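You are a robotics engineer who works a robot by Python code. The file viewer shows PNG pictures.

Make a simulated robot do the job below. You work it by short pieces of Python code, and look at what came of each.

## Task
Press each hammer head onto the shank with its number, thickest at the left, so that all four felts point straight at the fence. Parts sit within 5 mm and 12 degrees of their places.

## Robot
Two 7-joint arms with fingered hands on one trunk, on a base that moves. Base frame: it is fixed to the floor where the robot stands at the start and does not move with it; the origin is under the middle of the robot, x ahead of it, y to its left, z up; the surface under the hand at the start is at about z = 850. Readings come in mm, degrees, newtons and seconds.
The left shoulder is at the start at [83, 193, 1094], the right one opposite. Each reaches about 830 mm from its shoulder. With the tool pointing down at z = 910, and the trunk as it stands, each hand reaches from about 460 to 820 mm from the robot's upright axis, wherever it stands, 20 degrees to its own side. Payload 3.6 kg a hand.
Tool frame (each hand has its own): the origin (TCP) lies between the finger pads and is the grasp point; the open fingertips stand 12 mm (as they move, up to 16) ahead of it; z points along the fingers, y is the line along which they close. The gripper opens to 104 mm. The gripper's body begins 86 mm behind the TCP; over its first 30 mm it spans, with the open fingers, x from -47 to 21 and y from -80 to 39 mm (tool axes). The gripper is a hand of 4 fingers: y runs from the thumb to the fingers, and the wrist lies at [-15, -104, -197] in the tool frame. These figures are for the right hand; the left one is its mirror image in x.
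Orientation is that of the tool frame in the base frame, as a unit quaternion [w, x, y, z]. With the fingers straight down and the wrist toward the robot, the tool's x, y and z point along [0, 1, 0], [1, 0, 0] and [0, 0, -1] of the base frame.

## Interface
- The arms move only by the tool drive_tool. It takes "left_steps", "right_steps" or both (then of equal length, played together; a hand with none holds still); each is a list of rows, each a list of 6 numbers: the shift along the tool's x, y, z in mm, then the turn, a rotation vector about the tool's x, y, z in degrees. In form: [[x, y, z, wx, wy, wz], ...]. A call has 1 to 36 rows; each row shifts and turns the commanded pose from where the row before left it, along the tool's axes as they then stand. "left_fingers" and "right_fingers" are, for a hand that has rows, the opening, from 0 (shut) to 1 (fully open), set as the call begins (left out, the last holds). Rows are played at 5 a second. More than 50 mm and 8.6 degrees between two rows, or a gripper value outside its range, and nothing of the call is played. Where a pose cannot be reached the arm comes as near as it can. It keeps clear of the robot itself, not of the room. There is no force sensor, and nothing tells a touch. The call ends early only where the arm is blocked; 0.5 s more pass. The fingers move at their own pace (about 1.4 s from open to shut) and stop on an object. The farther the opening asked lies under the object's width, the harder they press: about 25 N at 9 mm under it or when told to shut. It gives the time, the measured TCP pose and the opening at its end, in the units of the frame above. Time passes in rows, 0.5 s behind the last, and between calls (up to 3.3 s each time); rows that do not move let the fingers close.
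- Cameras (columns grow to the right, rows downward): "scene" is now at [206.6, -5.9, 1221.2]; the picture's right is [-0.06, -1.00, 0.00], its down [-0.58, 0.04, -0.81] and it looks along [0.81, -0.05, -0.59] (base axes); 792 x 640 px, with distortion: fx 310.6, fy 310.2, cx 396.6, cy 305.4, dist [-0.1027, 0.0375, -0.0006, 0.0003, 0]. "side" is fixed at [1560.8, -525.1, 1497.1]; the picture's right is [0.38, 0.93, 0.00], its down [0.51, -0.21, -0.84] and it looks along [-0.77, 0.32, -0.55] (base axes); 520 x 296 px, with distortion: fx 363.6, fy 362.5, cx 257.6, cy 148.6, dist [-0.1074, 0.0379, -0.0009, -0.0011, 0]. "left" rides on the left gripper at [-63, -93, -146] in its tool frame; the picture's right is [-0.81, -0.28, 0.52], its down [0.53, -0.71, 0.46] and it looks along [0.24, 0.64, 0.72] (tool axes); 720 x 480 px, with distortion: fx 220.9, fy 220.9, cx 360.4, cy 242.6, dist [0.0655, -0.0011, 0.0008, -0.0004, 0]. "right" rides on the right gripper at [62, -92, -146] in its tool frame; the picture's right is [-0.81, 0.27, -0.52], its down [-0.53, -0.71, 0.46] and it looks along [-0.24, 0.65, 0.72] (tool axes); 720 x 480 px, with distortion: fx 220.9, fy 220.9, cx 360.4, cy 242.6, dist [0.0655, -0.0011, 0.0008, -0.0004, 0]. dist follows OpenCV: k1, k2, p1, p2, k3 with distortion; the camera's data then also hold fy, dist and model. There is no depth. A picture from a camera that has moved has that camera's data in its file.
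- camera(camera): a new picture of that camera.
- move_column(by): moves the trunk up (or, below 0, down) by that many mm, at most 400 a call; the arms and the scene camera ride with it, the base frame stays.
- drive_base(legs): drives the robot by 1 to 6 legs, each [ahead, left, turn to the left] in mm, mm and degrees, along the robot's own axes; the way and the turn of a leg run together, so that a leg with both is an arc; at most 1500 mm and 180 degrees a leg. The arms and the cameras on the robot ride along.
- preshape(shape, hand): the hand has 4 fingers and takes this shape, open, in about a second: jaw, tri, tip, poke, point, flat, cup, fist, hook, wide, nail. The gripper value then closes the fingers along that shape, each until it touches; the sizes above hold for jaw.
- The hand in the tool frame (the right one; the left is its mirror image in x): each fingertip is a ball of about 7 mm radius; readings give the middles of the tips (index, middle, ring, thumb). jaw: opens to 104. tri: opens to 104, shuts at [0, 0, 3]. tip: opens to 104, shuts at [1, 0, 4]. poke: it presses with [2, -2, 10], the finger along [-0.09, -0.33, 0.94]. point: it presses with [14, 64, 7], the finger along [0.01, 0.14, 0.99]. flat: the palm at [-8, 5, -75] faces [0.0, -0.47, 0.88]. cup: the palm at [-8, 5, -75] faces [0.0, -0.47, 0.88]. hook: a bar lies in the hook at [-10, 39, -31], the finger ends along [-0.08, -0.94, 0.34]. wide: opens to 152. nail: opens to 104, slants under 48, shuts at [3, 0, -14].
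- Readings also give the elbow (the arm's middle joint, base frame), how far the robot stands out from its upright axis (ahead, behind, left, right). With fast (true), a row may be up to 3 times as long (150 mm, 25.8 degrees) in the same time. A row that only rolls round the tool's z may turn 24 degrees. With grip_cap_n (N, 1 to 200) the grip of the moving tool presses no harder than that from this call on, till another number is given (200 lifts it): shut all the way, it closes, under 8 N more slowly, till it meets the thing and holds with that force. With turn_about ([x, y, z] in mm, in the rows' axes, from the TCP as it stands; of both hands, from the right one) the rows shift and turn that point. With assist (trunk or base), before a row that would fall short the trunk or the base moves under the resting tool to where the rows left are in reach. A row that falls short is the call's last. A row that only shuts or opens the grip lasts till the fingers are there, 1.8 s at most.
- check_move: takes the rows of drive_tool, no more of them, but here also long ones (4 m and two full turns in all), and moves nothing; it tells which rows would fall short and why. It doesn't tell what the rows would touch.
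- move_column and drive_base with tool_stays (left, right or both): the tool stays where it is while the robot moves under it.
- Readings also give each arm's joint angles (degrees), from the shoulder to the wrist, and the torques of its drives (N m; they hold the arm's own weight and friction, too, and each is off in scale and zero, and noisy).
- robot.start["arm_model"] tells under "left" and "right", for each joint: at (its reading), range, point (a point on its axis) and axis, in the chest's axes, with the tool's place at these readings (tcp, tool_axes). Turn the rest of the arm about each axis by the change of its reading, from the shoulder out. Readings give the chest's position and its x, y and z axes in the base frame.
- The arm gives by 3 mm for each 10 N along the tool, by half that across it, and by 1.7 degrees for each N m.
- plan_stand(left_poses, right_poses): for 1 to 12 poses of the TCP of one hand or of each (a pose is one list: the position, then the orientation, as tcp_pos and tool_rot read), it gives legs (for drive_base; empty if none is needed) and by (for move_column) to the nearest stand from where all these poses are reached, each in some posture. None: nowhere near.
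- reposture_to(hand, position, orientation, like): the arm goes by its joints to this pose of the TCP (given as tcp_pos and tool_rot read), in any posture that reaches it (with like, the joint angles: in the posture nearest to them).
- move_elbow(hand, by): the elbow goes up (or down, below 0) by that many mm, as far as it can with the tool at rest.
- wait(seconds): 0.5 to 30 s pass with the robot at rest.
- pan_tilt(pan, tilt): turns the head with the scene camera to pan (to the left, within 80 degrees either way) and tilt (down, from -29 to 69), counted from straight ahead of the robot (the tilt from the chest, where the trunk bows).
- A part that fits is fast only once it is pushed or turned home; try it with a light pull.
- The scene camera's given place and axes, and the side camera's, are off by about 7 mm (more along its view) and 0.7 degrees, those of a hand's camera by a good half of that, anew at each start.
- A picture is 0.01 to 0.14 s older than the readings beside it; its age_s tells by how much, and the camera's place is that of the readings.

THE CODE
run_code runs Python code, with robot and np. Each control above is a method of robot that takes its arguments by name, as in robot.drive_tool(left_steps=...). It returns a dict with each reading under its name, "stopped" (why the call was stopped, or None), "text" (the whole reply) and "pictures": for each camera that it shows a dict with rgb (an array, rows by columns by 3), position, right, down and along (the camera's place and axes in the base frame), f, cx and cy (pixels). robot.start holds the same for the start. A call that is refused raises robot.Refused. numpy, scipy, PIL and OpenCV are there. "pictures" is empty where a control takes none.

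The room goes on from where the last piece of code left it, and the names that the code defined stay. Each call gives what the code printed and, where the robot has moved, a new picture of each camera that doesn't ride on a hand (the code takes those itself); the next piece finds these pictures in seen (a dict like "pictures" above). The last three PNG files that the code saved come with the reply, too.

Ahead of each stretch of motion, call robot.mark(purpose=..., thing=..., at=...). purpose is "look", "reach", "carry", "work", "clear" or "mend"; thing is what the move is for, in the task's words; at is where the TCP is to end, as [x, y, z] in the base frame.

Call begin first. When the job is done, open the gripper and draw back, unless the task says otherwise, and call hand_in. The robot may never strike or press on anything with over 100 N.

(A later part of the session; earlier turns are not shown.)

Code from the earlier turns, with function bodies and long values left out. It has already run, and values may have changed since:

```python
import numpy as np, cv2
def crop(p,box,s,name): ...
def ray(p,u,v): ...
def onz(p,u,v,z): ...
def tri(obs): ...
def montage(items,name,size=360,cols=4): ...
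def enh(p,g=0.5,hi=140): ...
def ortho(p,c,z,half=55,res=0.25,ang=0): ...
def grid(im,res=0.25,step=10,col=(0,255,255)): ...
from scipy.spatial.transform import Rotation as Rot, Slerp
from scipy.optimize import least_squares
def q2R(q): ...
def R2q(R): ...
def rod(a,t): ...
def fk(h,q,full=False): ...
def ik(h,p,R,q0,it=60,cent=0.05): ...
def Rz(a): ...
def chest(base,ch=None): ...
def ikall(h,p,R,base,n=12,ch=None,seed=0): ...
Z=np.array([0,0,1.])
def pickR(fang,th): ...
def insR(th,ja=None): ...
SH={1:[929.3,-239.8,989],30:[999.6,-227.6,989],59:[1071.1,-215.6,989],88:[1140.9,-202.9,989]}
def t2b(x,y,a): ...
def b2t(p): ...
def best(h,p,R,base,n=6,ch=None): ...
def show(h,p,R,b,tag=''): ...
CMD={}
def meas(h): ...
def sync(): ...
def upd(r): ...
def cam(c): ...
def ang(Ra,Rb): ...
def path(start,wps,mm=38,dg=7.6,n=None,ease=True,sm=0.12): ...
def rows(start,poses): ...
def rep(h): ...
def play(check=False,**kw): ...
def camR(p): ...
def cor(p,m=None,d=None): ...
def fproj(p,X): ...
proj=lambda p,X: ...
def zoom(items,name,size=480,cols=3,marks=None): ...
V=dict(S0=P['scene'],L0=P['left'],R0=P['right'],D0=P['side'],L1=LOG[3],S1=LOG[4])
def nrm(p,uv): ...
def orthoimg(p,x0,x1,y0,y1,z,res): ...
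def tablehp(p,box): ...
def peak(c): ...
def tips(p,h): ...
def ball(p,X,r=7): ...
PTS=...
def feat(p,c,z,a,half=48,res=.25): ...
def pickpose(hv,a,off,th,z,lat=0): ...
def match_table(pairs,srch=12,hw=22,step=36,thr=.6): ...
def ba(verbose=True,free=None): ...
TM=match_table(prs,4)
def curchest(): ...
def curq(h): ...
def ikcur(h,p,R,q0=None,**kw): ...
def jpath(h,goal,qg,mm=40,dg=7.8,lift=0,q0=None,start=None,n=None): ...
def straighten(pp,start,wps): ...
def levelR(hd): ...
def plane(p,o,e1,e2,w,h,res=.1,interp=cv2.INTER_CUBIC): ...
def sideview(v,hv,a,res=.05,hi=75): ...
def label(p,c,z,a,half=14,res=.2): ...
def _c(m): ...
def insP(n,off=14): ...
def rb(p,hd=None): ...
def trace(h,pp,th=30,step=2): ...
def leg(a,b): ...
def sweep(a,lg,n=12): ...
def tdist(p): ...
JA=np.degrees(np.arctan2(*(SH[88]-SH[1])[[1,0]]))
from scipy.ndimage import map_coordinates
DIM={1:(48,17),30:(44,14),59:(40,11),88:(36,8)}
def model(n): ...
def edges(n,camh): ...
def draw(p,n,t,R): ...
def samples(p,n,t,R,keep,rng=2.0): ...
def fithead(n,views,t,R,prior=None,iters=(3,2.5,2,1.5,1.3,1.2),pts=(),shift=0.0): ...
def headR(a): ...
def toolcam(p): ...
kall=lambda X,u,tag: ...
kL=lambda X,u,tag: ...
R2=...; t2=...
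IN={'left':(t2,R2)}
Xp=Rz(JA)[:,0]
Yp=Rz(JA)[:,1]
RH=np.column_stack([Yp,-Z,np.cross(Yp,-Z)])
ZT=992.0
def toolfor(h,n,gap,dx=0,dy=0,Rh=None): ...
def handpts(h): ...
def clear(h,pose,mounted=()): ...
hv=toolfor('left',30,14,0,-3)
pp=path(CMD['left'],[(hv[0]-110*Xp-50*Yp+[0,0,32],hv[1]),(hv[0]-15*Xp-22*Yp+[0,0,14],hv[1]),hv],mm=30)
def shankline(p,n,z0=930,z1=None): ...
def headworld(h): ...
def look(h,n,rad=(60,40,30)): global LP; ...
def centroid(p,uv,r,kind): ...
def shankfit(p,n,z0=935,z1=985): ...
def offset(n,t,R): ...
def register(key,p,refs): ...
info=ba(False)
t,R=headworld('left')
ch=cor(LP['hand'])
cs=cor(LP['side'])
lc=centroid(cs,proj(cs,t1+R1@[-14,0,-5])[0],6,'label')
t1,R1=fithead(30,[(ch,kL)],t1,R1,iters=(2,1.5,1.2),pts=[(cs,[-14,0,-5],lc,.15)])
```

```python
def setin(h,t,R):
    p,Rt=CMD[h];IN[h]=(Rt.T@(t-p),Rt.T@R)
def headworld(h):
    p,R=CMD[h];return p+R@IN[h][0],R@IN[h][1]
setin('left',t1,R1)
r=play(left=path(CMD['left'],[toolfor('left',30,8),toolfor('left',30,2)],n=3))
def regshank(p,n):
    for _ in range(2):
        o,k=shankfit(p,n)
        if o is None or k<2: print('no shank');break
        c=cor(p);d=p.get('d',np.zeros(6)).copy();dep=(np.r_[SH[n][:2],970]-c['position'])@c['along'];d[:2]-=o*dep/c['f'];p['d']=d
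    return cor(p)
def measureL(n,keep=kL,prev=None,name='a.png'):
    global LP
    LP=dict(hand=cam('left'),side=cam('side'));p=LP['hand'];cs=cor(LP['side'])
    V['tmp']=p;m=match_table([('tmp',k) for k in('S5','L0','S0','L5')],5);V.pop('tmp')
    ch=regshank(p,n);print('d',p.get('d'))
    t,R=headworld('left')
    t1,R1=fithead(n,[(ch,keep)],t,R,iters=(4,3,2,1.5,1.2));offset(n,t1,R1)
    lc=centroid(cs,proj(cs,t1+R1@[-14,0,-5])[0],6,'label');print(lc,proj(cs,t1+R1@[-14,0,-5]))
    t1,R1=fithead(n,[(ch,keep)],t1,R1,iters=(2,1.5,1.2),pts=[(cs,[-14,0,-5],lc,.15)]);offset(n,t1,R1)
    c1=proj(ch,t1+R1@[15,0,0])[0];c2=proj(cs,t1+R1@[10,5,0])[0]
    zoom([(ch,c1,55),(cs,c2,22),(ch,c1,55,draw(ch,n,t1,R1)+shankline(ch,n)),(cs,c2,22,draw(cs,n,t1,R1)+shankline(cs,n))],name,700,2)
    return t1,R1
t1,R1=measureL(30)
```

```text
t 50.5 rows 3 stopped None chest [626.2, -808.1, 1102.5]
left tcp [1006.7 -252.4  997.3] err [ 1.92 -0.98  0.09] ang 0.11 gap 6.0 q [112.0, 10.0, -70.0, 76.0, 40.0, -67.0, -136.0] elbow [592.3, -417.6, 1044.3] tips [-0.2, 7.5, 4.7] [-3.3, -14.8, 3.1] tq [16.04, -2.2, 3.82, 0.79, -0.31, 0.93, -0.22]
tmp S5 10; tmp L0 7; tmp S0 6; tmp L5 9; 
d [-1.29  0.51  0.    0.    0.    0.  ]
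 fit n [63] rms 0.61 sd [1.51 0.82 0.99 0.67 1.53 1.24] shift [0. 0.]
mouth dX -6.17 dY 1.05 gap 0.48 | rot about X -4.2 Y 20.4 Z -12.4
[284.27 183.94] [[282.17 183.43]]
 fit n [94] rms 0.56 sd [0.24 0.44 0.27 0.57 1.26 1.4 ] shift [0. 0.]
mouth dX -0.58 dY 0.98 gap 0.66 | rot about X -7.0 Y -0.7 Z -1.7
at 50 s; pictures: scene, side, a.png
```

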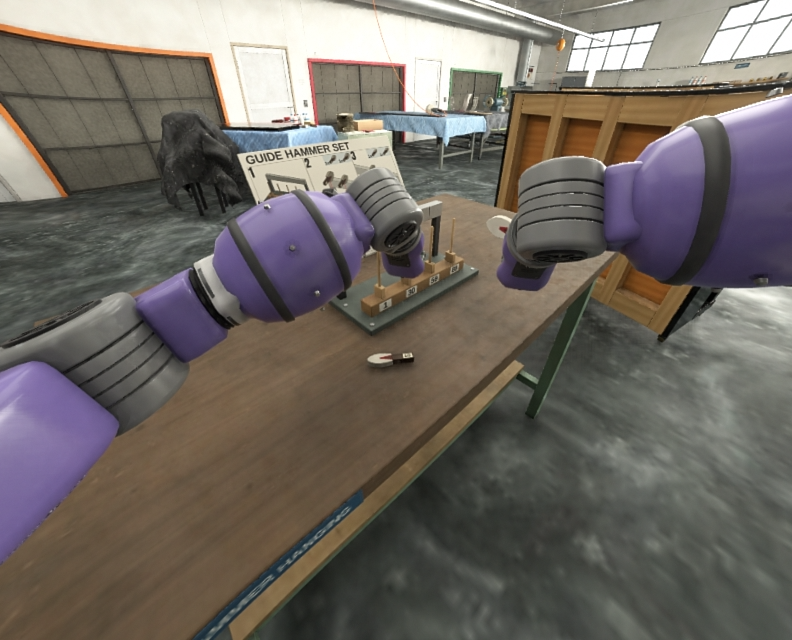

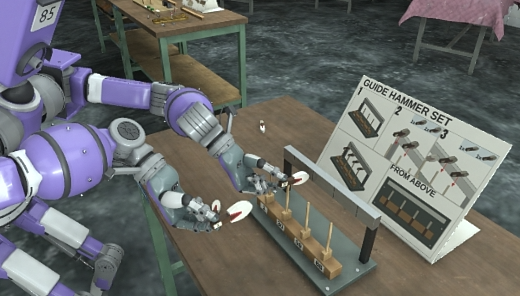

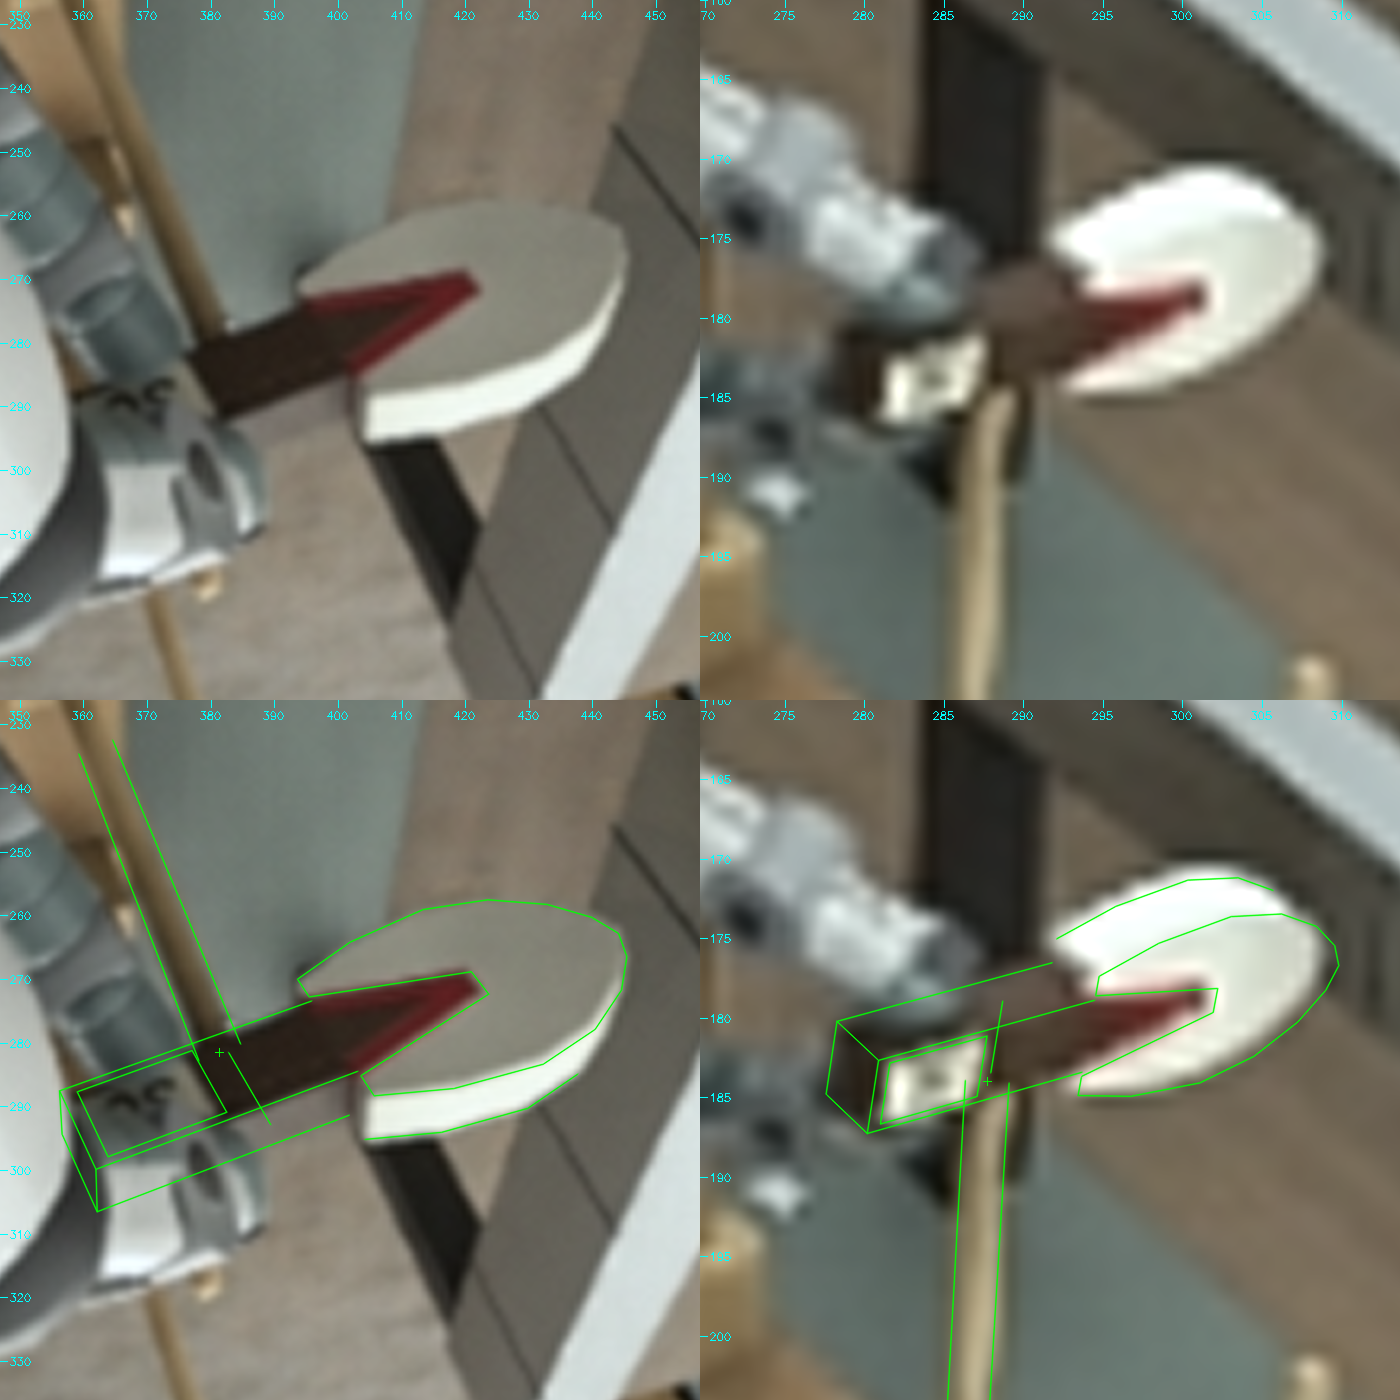

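```python
def score(n,p,keep,t,R):
    S=samples(p,n,t,R,keep,1.5)
    return sum(w*np.exp(-(((fproj(p,X@R.T+t)[0]-u)@nr)/.45)**2/2) for X,u,nr,w in S)
import io,contextlib
def multifit(n,views,t,R,piv=(-12,0,0),pts=(),prior=None,grid_=((0,-5,5),(0,-5,5),(0,))):
    bst=None;piv=np.array(piv,float);p0=t+R@piv
    pri=prior or (lambda t_,R_:np.r_[(t_+R_@piv-p0)/2.5,np.degrees(Rot.from_matrix(R_@R.T).as_rotvec())/6])
    for a in grid_[0]:
        for b in grid_[1]:
            for c in grid_[2]:
                R0=R@Rot.from_rotvec(np.radians([c,b,a])).as_matrix()
                try:
                    with contextlib.redirect_stdout(io.StringIO()): tt,RR=fithead(n,views,p0-R0@piv,R0,prior=pri,iters=(2.5,2,1.5),pts=pts)
                except Exception as ex: continue
                s=sum(score(n,p,k,tt,RR) for p,k in views)
                if bst is None or s>bst[0]:bst=(s,tt,RR)
    print('score %.1f'%bst[0],end='');return fithead(n,views,bst[1],bst[2],prior=pri,iters=(1.5,1.2),pts=pts)
def measureL(n,keep=kL,name='a.png',new=True,side=True):
    global LP
    if new: LP=dict(hand=cam('left'),side=cam('side'))
    p=LP['hand'];cs=cor(LP['side']);ch=regshank(p,n);print('d',p.get('d'))
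    t,R=headworld('left')
    t1,R1=multifit(n,[(ch,keep)],t,R);offset(n,t1,R1)
    if side:
        lc=centroid(cs,proj(cs,t1+R1@[-14,0,-5])[0],6,'label');print(lc,proj(cs,t1+R1@[-14,0,-5]))
        t1,R1=fithead(n,[(ch,keep)],t1,R1,iters=(1.5,1.2),pts=[(cs,[-14,0,-5],lc,.2)]);offset(n,t1,R1)
    c1=proj(ch,t1+R1@[15,0,0])[0];c2=proj(cs,t1+R1@[10,5,0])[0]
    zoom([(ch,c1,55),(cs,c2,22),(ch,c1,55,draw(ch,n,t1,R1)+shankline(ch,n)),(cs,c2,22,draw(cs,n,t1,R1)+shankline(cs,n))],name,700,2)
    return t1,R1
t1,R1=measureL(30,new=False)
```

```text
d [-1.29  0.51  0.    0.    0.    0.  ]
score 120.6 fit n [158] rms 0.40 sd [0.93 0.54 0.63 0.48 0.62 0.81] shift [ 0. -0.]
mouth dX 0.05 dY 0.39 gap 1.10 | rot about X -6.8 Y -3.3 Z 1.2
[284.27 183.95] [[284.49 183.96]]
 fit n [158] rms 0.38 sd [0.29 0.26 0.21 0.32 0.52 0.57] shift [0. 0.]
mouth dX -0.18 dY 0.26 gap 1.24 | rot about X -6.8 Y -3.3 Z 1.2
at 50 s; pictures: a.png
```

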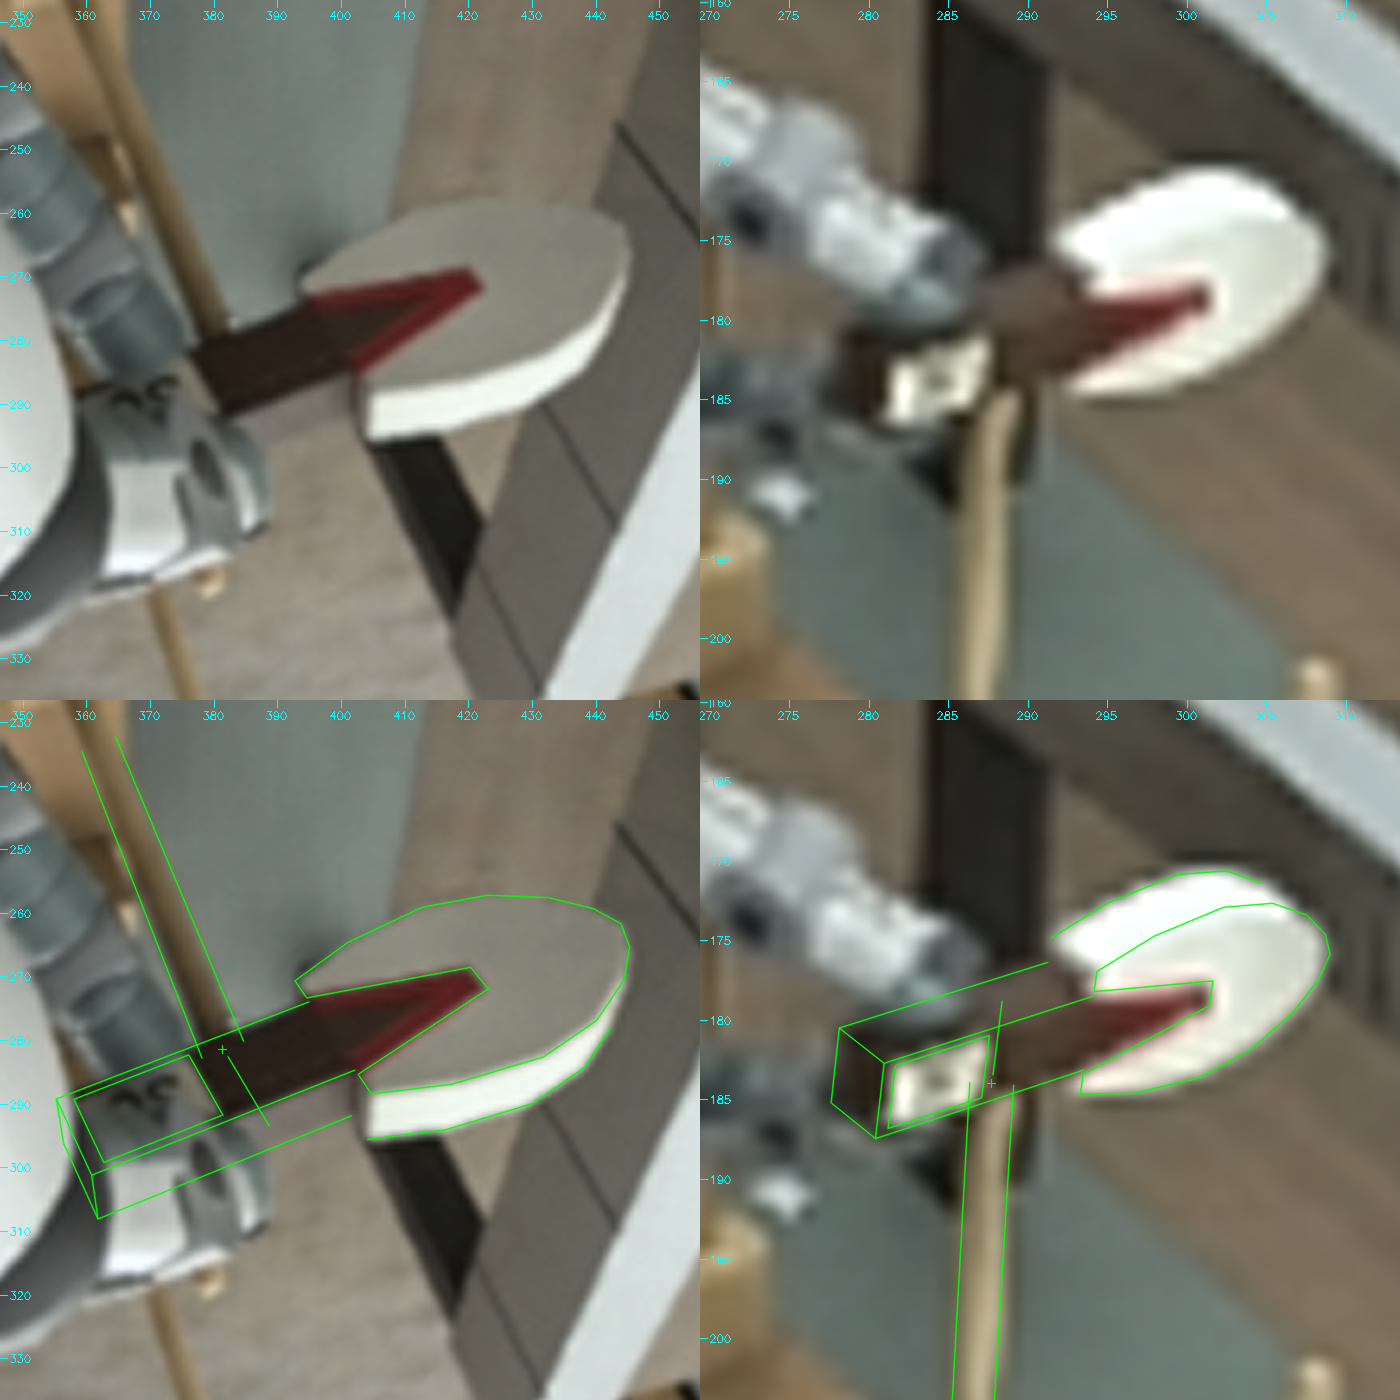

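```python
setin('left',t1,R1)
c=CMD['left'];robot.mark(purpose='work',thing='hammer head 30',at=(c[0]-[0,0,11]).tolist())
r=play(left=path(c,[(c[0]-[0,0,7],c[1])],n=3,ease=False))
t1,R1=measureL(30)
```

```text
t 51.6 rows 3 stopped None chest [626.4, -808.1, 1102.5]
left tcp [1007.1 -250.3  991.6] err [2.32 1.12 1.39] ang 0.25 gap 5.6 q [112.0, 10.0, -70.0, 76.0, 40.0, -66.0, -135.0] elbow [589.1, -418.3, 1041.6] tips [-2.9, 5.7, 4.1] [-0.1, -14.4, 2.5] tq [14.38, -2.83, 3.2, 1.56, 0.35, 0.66, -0.23]
no shank
d None
score 28.4 fit n [49] rms 0.67 sd [1.5  1.   0.92 1.34 1.17 2.5 ] shift [-0.  0.]
mouth dX 3.63 dY -1.57 gap -5.00 | rot about X -5.9 Y -19.3 Z -2.7
[284.58 186.95] [[283.68 186.41]]
 fit n [47] rms 0.58 sd [0.41 0.58 0.39 0.99 1.05 2.13] shift [-0. -0.]
mouth dX 5.31 dY -0.79 gap -5.58 | rot about X -5.7 Y -19.3 Z -1.4
at 52 s; pictures: scene, side, a.png
```

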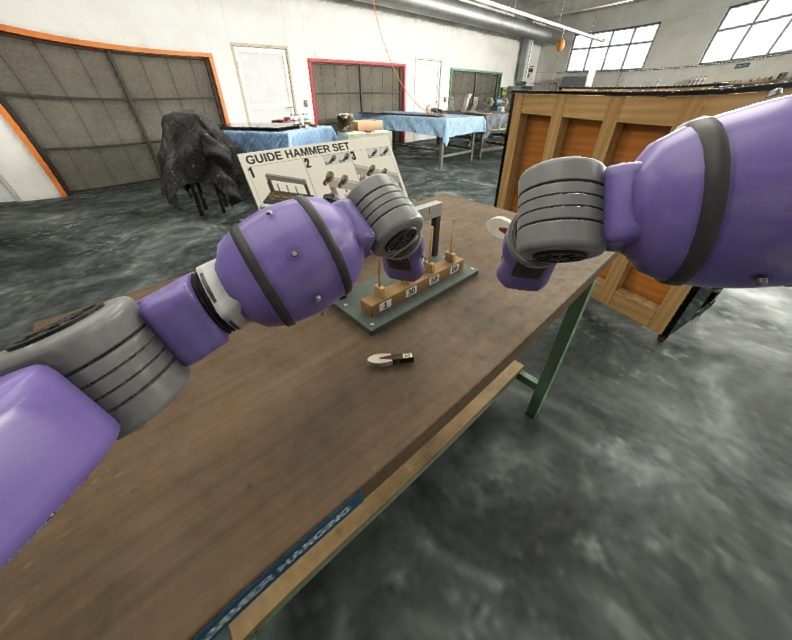

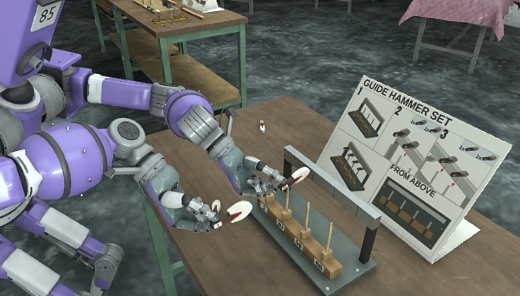

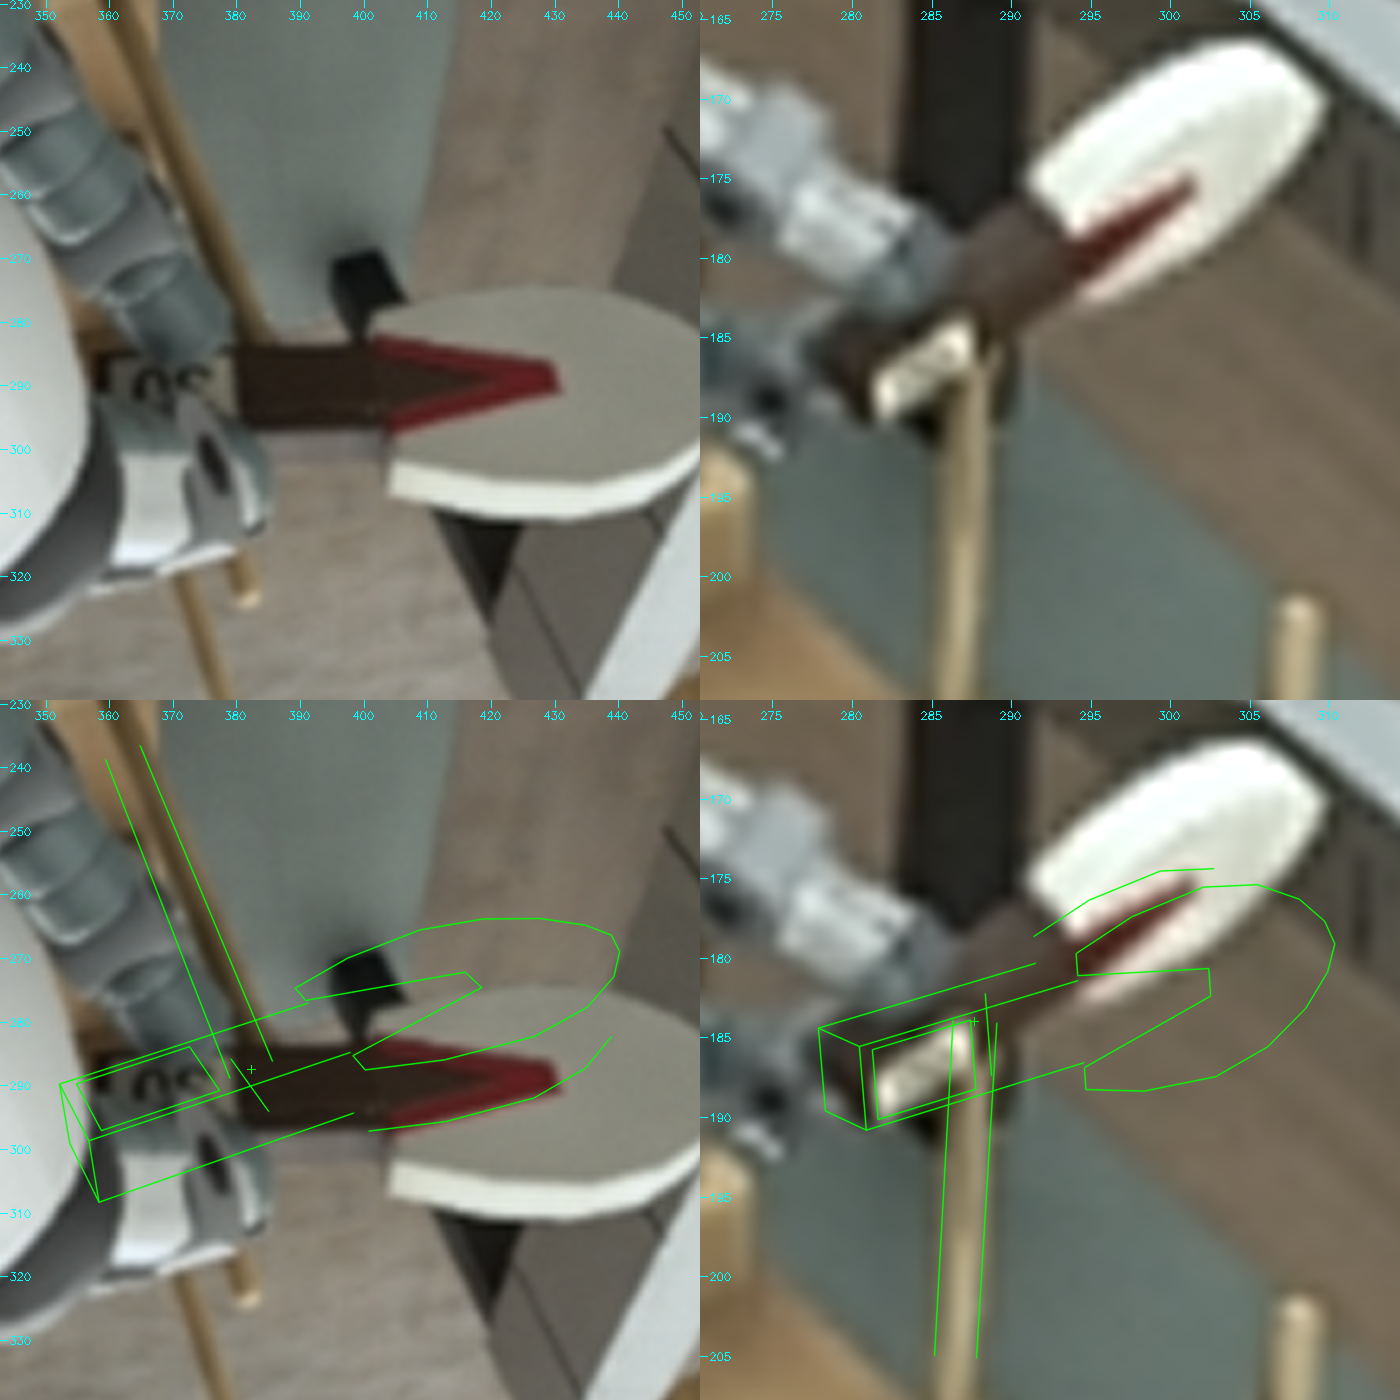

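```python
def pnp(pts,t,R,piv=(-12,0,0),sg=3):
    piv=np.array(piv,float);p0=t+R@piv
    def res(x):
        R2=Rot.from_rotvec(np.radians(x[3:])).as_matrix()@R;t2=t+x[:3]
        return np.concatenate([(fproj(p,np.array(X)@R2.T+t2)[0]-uv)/s for p,X,uv,s in pts]+[(t2+R2@piv-p0)/sg,x[3:]/30])
    s=least_squares(res,np.zeros(6));print('pnp rms %.2f'%np.sqrt(np.mean(s.fun**2)));return t+s.x[:3],Rot.from_rotvec(np.radians(s.x[3:])).as_matrix()@R
p=LP['hand'];p['d']=np.zeros(6);ch=cor(p);cs=cor(LP['side'])
for n_,uv in((88,(382.0,323.5)),):print(proj(ch,SH[n_]),uv)
print(shankfit(p,30,950,978))
t,R=headworld('left')
t1,R1=pnp([(ch,[34,2,5],(429.7,286.7),.5),(ch,[34,-2,5],(431,291),.5),(ch,[12,6.7,5],(401.7,282.3),.5),(ch,[12,-6.7,5],(404,297.3),.5),(ch,[12,-10,-5],(404,307.5),.5),(cs,[-14,0,-5],(284.58,186.95),.2),(cs,[34,0,-5],(301.5,175.3),.4)],t,R);offset(30,t1,R1)
t1,R1=fithead(30,[(ch,kL)],t1,R1,iters=(2,1.5,1.2),pts=[(cs,[-14,0,-5],(284.58,186.95),.2)]);offset(30,t1,R1)
print('shank tip in head frame',R1.T@(np.r_[SH[30][:2],ZT]-t1))
zoom([(ch,(400,285),55,draw(ch,30,t1,R1)+shankline(ch,30)+shankline(ch,88)),(cs,(293,182),22,draw(cs,30,t1,R1)+shankline(cs,30))],'a.png',800,2)
```

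```text
[[379.06 347.55]] (382.0, 323.5)
(None, 0)
pnp rms 1.12
mouth dX -0.06 dY 3.62 gap -0.06 | rot about X 14.7 Y 4.4 Z 0.4
 fit n [182] rms 0.46 sd [0.28 0.24 0.18 0.39 0.51 0.52] shift [0. 0.]
mouth dX -0.03 dY 3.45 gap 0.13 | rot about X 14.8 Y 4.1 Z 1.8
shank tip in head frame [-3.37  5.25  0.1 ]
at 52 s; pictures: a.png
```

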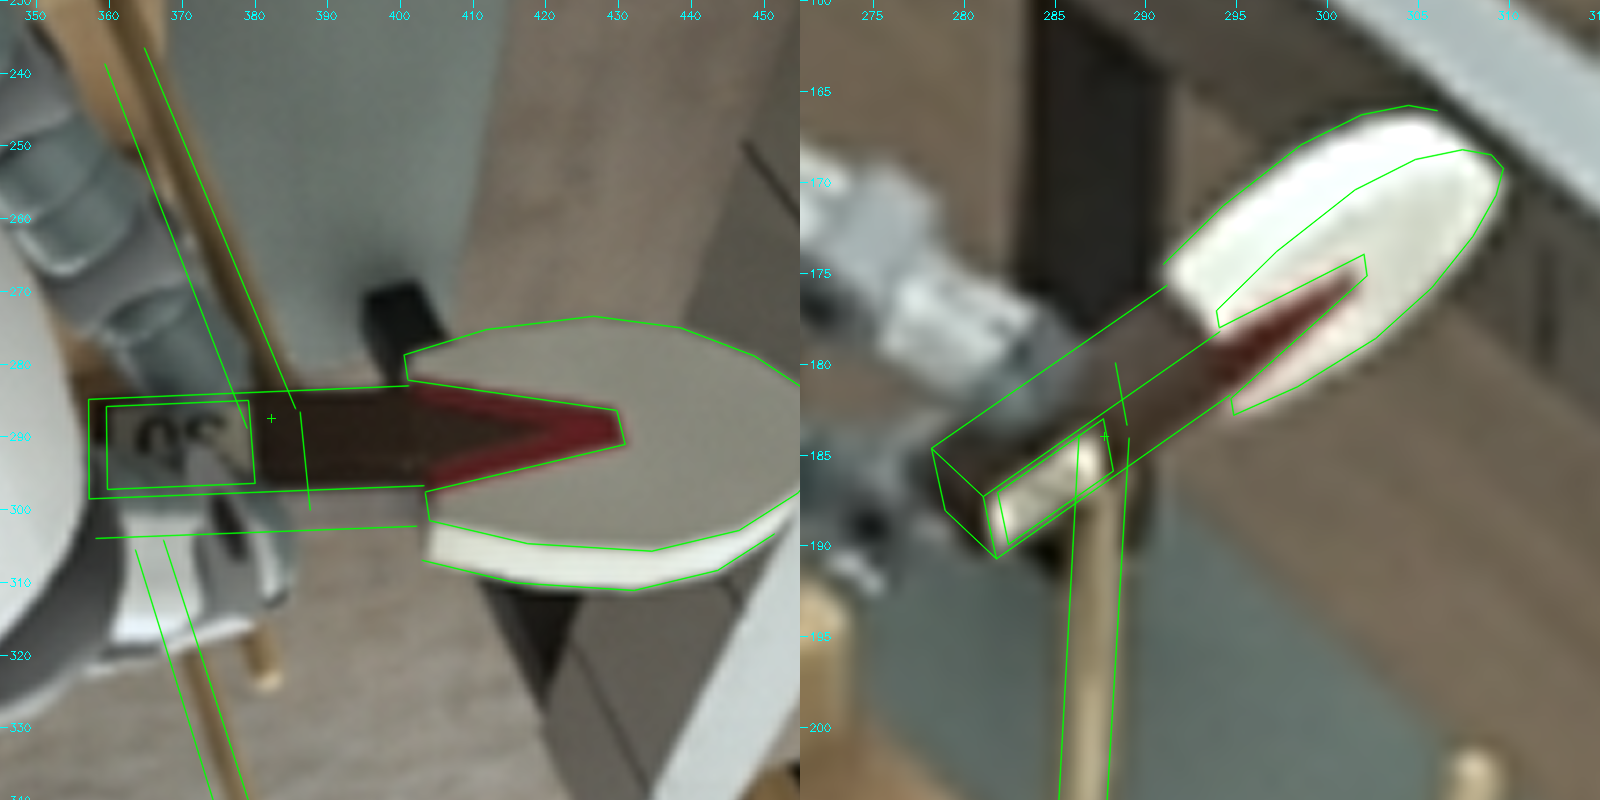

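```python
def turned(pose,piv,rv,shift=(0,0,0)):
    Q=Rot.from_rotvec(np.radians(rv)).as_matrix();return (piv+Q@(pose[0]-piv)+np.array(shift,float),Q@pose[1])
robot.mark(purpose='mend',thing='hammer head 30',at=(CMD['left'][0]+[0,0,3]).tolist())
pin=t1+R1@[-11.5,0,2]
tg=turned(CMD['left'],pin,-8*Xp-2*Yp,3.2*Z-0.8*Yp)
tE,RE=turned((t1,R1),pin,-14*Xp-4*Yp,2.6*Z-0.8*Yp)
r=play(left=path(CMD['left'],[tg],n=3,ease=False))
setin('left',tE,RE)
def shankfit(p,n,z0=935,z1=985):
    c=cor(p);img=p['rgb'].astype(np.float32);ch=(img[...,0]-img[...,2])/(img.sum(2)+30);offs=[]
    for z in np.linspace(z0,z1,18):
        a,b=fproj(c,np.array([[*SH[n][:2],z],[*SH[n][:2],z+1]]));t=(b-a)/np.linalg.norm(b-a);nr=np.array([-t[1],t[0]])
        sc=c['f']/((np.r_[SH[n][:2],z]-c['position'])@c['along']);ds=np.linspace(-6,6,97)*sc;pts=a+ds[:,None]*nr
        pr=map_coordinates(ch,[pts[:,1],pts[:,0]],order=1);bg=np.linspace(pr[:8].mean(),pr[-8:].mean(),97);w=pr-bg
        if w.max()<.04 or abs(bg[0]-bg[-1])>.07:continue
        w=np.clip(w/w.max()-.3,0,.3);offs.append(((w*ds).sum()/w.sum())*nr)
    return np.median(offs,0) if offs else None,len(offs)
t1,R1=measureL(30);print('tip in head',R1.T@(np.r_[SH[30][:2],ZT]-t1))
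```

```text
t 52.6 rows 3 stopped None chest [626.3, -807.9, 1102.5]
left tcp [1006.1 -249.9  993.1] err [ 0.9   2.9  -0.98] ang 0.20 gap 4.5 q [111.0, 10.0, -66.0, 74.0, 46.0, -65.0, -136.0] elbow [590.1, -414.3, 1040.9] tips [-2.2, 5.1, 3.2] [-4.1, -14.7, 3.0] tq [15.32, -4.32, 3.08, 1.88, 0.6, 0.75, -0.26]
d [-0.98  0.22  0.    0.    0.    0.  ]
score 127.4 fit n [166] rms 0.39 sd [0.94 0.49 0.61 0.51 0.6  0.97] shift [0. 0.]
mouth dX 0.95 dY 2.01 gap -2.03 | rot about X -7.9 Y -5.1 Z 3.2
[285.38 184.87] [[285.48 184.91]]
 fit n [166] rms 0.37 sd [0.29 0.25 0.21 0.34 0.49 0.68] shift [0. 0.]
mouth dX 0.82 dY 1.95 gap -1.94 | rot about X -7.9 Y -5.2 Z 3.1
tip in head [-2.17  4.27  0.77]
at 53 s; pictures: scene, side, a.png
```

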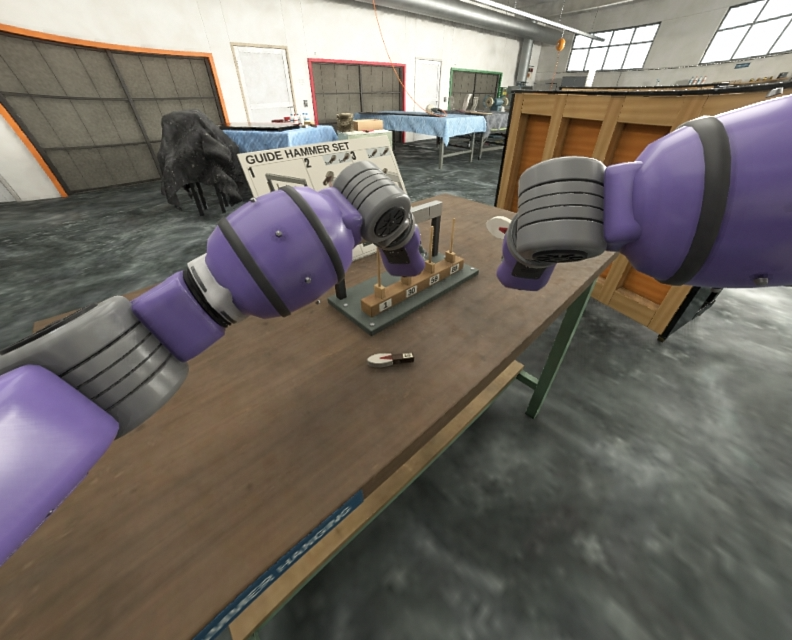

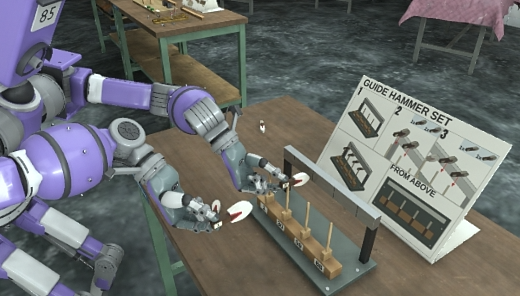

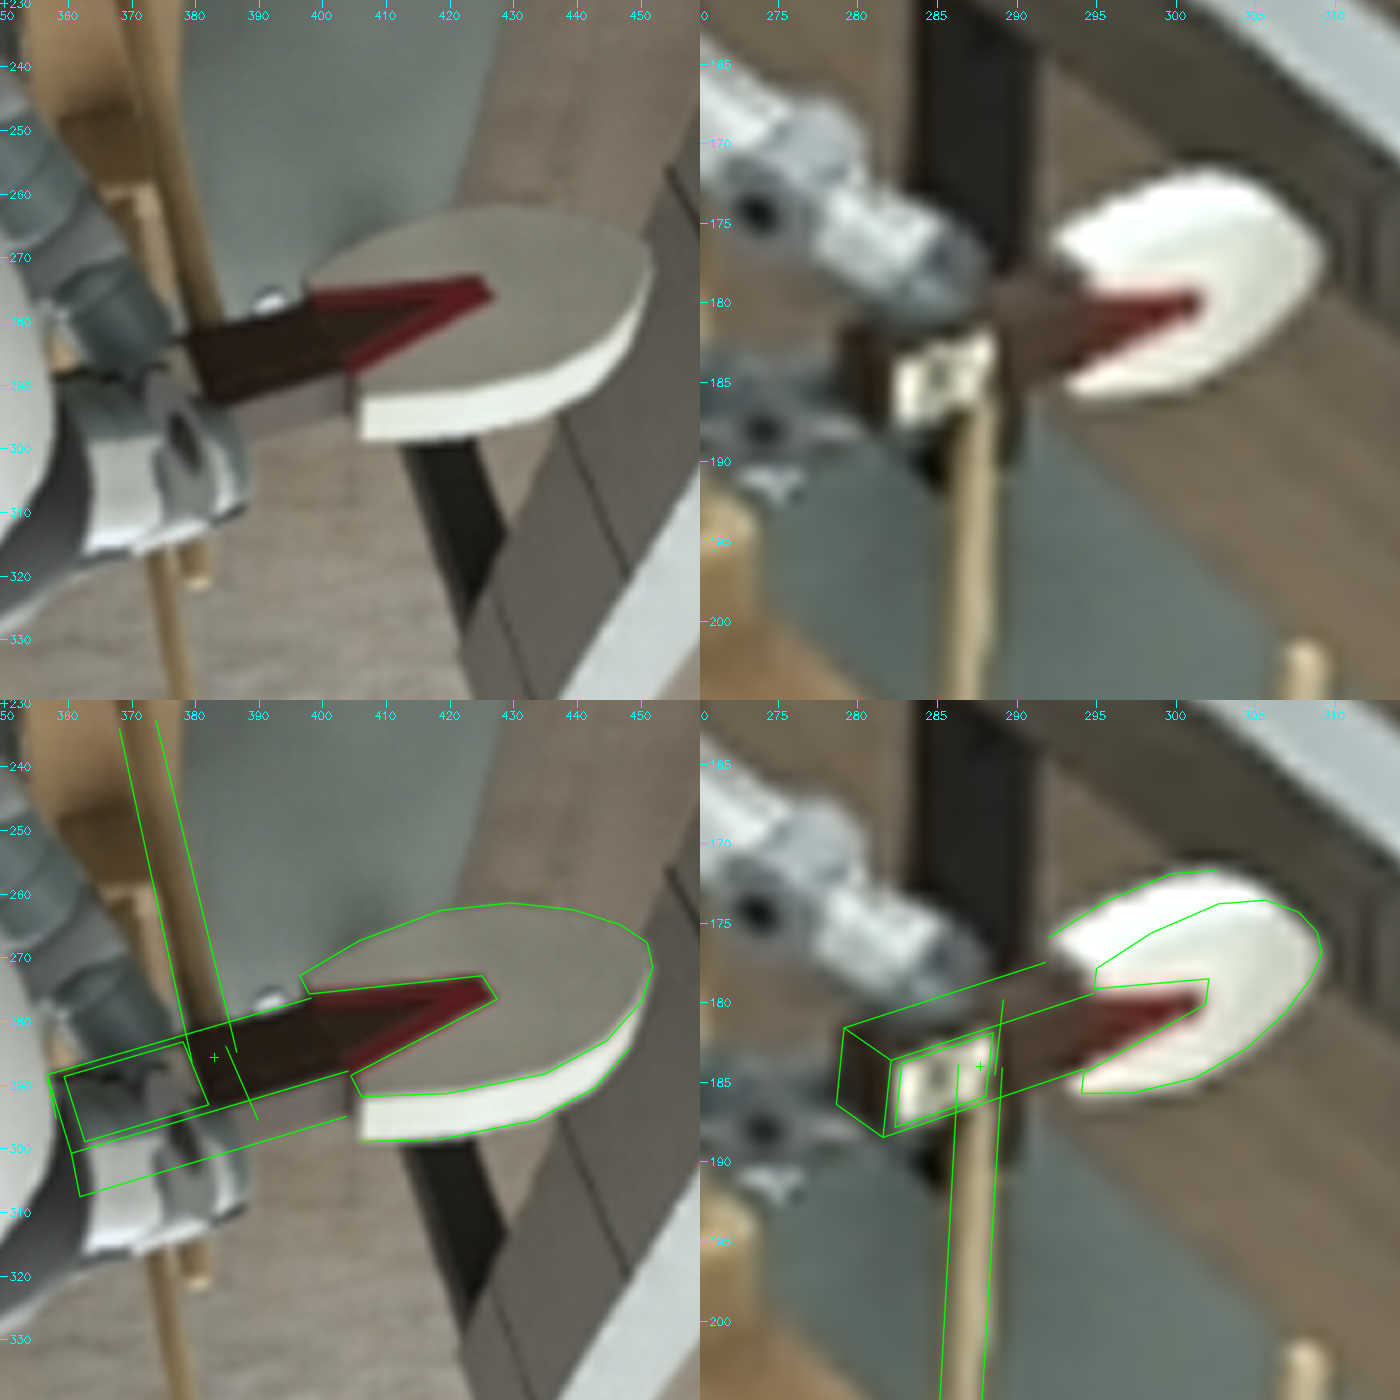

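```python
setin('left',t1,R1);c=CMD['left']
robot.mark(purpose='work',thing='hammer head 30',at=(c[0]-[0,0,9]).tolist())
tg=(c[0]-4*Z-0.5*Xp-0.3*Yp,c[1])
r=play(left=path(c,[tg],n=2,ease=False))
tE,RE=headworld('left');setin('left',*turned((tE,RE),tE+RE@[-11.5,0,0],7*Xp+3*Yp))
t1,R1=measureL(30);print('tip in head',R1.T@(np.r_[SH[30][:2],ZT]-t1))
```

```text
t 53.5 rows 2 stopped None chest [625.7, -808.4, 1102.6]
left tcp [1005.3 -251.7  992.3] err [0.54 1.49 2.22] ang 0.29 gap 4.5 q [111.0, 11.0, -67.0, 74.0, 46.0, -65.0, -136.0] elbow [586.9, -416.6, 1038.9] tips [-2.1, 2.2, 2.2] [-4.4, -11.6, 2.1] tq [12.72, -3.46, 1.9, 1.42, 0.85, 0.22, -0.09]
no shank
d None
score 51.4 fit n [94] rms 0.68 sd [1.13 0.76 0.78 0.83 0.96 1.44] shift [0. 0.]
mouth dX 0.33 dY 3.37 gap -5.69 | rot about X -2.0 Y -4.1 Z 15.0
[285.7  184.65] [[286.76 186.95]]
 fit n [87] rms 0.69 sd [0.32 0.24 0.27 0.73 0.64 0.96] shift [-0. -0.]
mouth dX -3.07 dY 2.16 gap -2.55 | rot about X -3.1 Y -6.3 Z 15.4
tip in head [-3.06  3.9  -2.62]
at 53 s; pictures: scene, side, a.png
```

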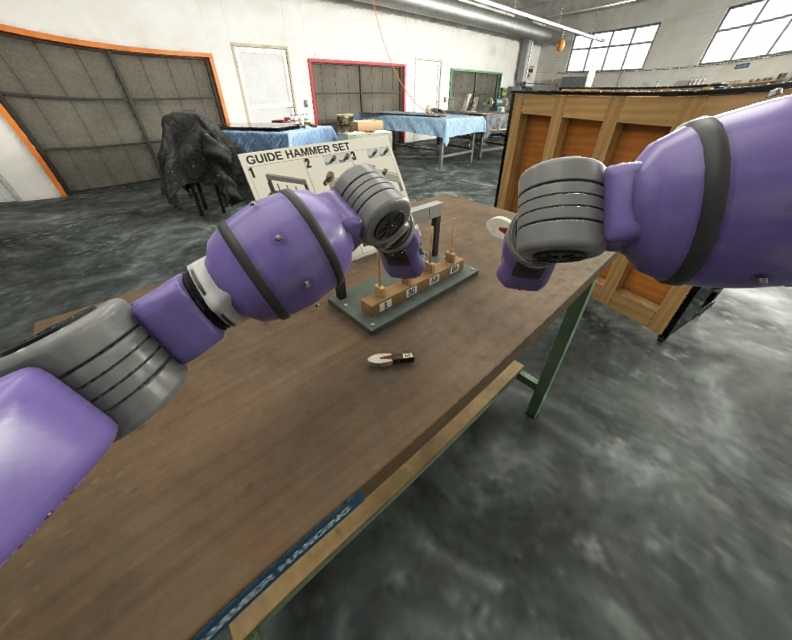

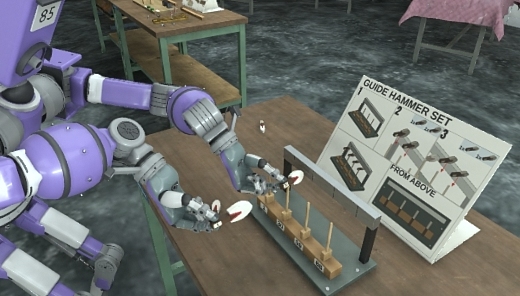

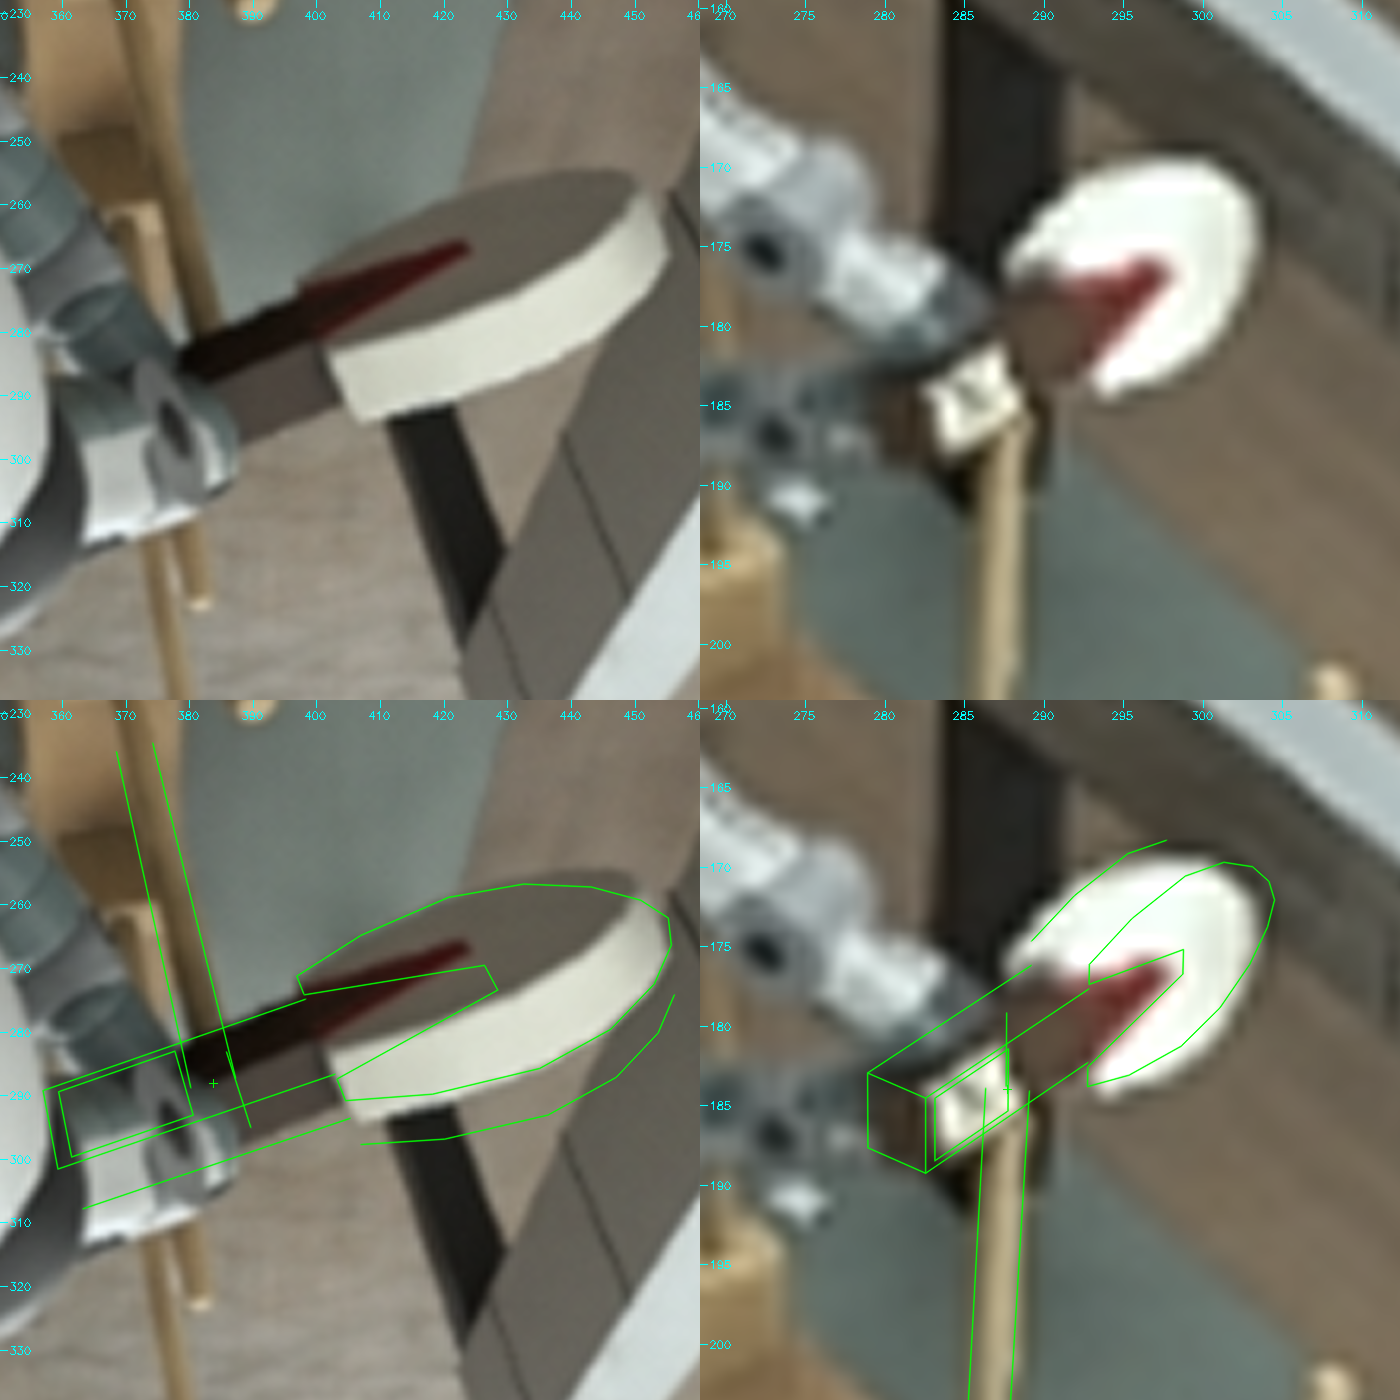

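```python
p=LP['hand'];p['d']=np.array([-1.0,.25,0,0,0,0]);ch=cor(p);cs=cor(LP['side'])
t,R=headworld('left')
t1,R1=pnp([(ch,[34,2,5],(423.3,265.3),.5),(ch,[34,-2,5],(424.3,267.5),.5),(ch,[12,6.7,5],(397.6,273.8),.7),(ch,[12,-6.7,5],(400.3,281.3),.5),(ch,[12,-10,-5],(407.3,294.3),.5),(ch,[12,-10,5],(401.3,283),.5),(cs,[-14,0,-5],(285.7,184.65),.2),(cs,[34,0,-5],(297.7,176.3),.4),(cs,[12,10,-5],(293.7,184.2),.6)],t,R);offset(30,t1,R1)
t1,R1=fithead(30,[(ch,kL)],t1,R1,iters=(1.5,1.2),pts=[(cs,[-14,0,-5],(285.7,184.65),.2),(cs,[34,0,-5],(297.7,176.3),.4)]);offset(30,t1,R1)
print('shank tip in head frame',R1.T@(np.r_[SH[30][:2],ZT]-t1))
tp=tips(p,'left');print('index',R1.T@(tp[0]-t1),'thumb',R1.T@(tp[3]-t1))
pr=cam('right');ps=cam('scene')
zoom([(ch,(400,280),55,draw(ch,30,t1,R1)+shankline(ch,30)),(cs,(291,182),20,draw(cs,30,t1,R1)+shankline(cs,30)),(cor(pr),proj(cor(pr),t1)[0],50),(enh(ch,.7,200),(378,288),28)],'a.png',750,2)
```

```text
pnp rms 0.65
mouth dX 0.56 dY 1.93 gap -2.72 | rot about X -2.5 Y -30.9 Z 20.2
 fit n [179] rms 0.41 sd [0.26 0.24 0.19 0.42 0.33 0.68] shift [-0. -0.]
mouth dX -0.06 dY 1.55 gap -2.77 | rot about X -0.8 Y -29.6 Z 20.8
shank tip in head frame [-1.76  3.49 -0.85]
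index [-11.65   1.31  10.04] thumb [ -8.96 -10.62   3.24]
at 53 s; pictures: a.png
```

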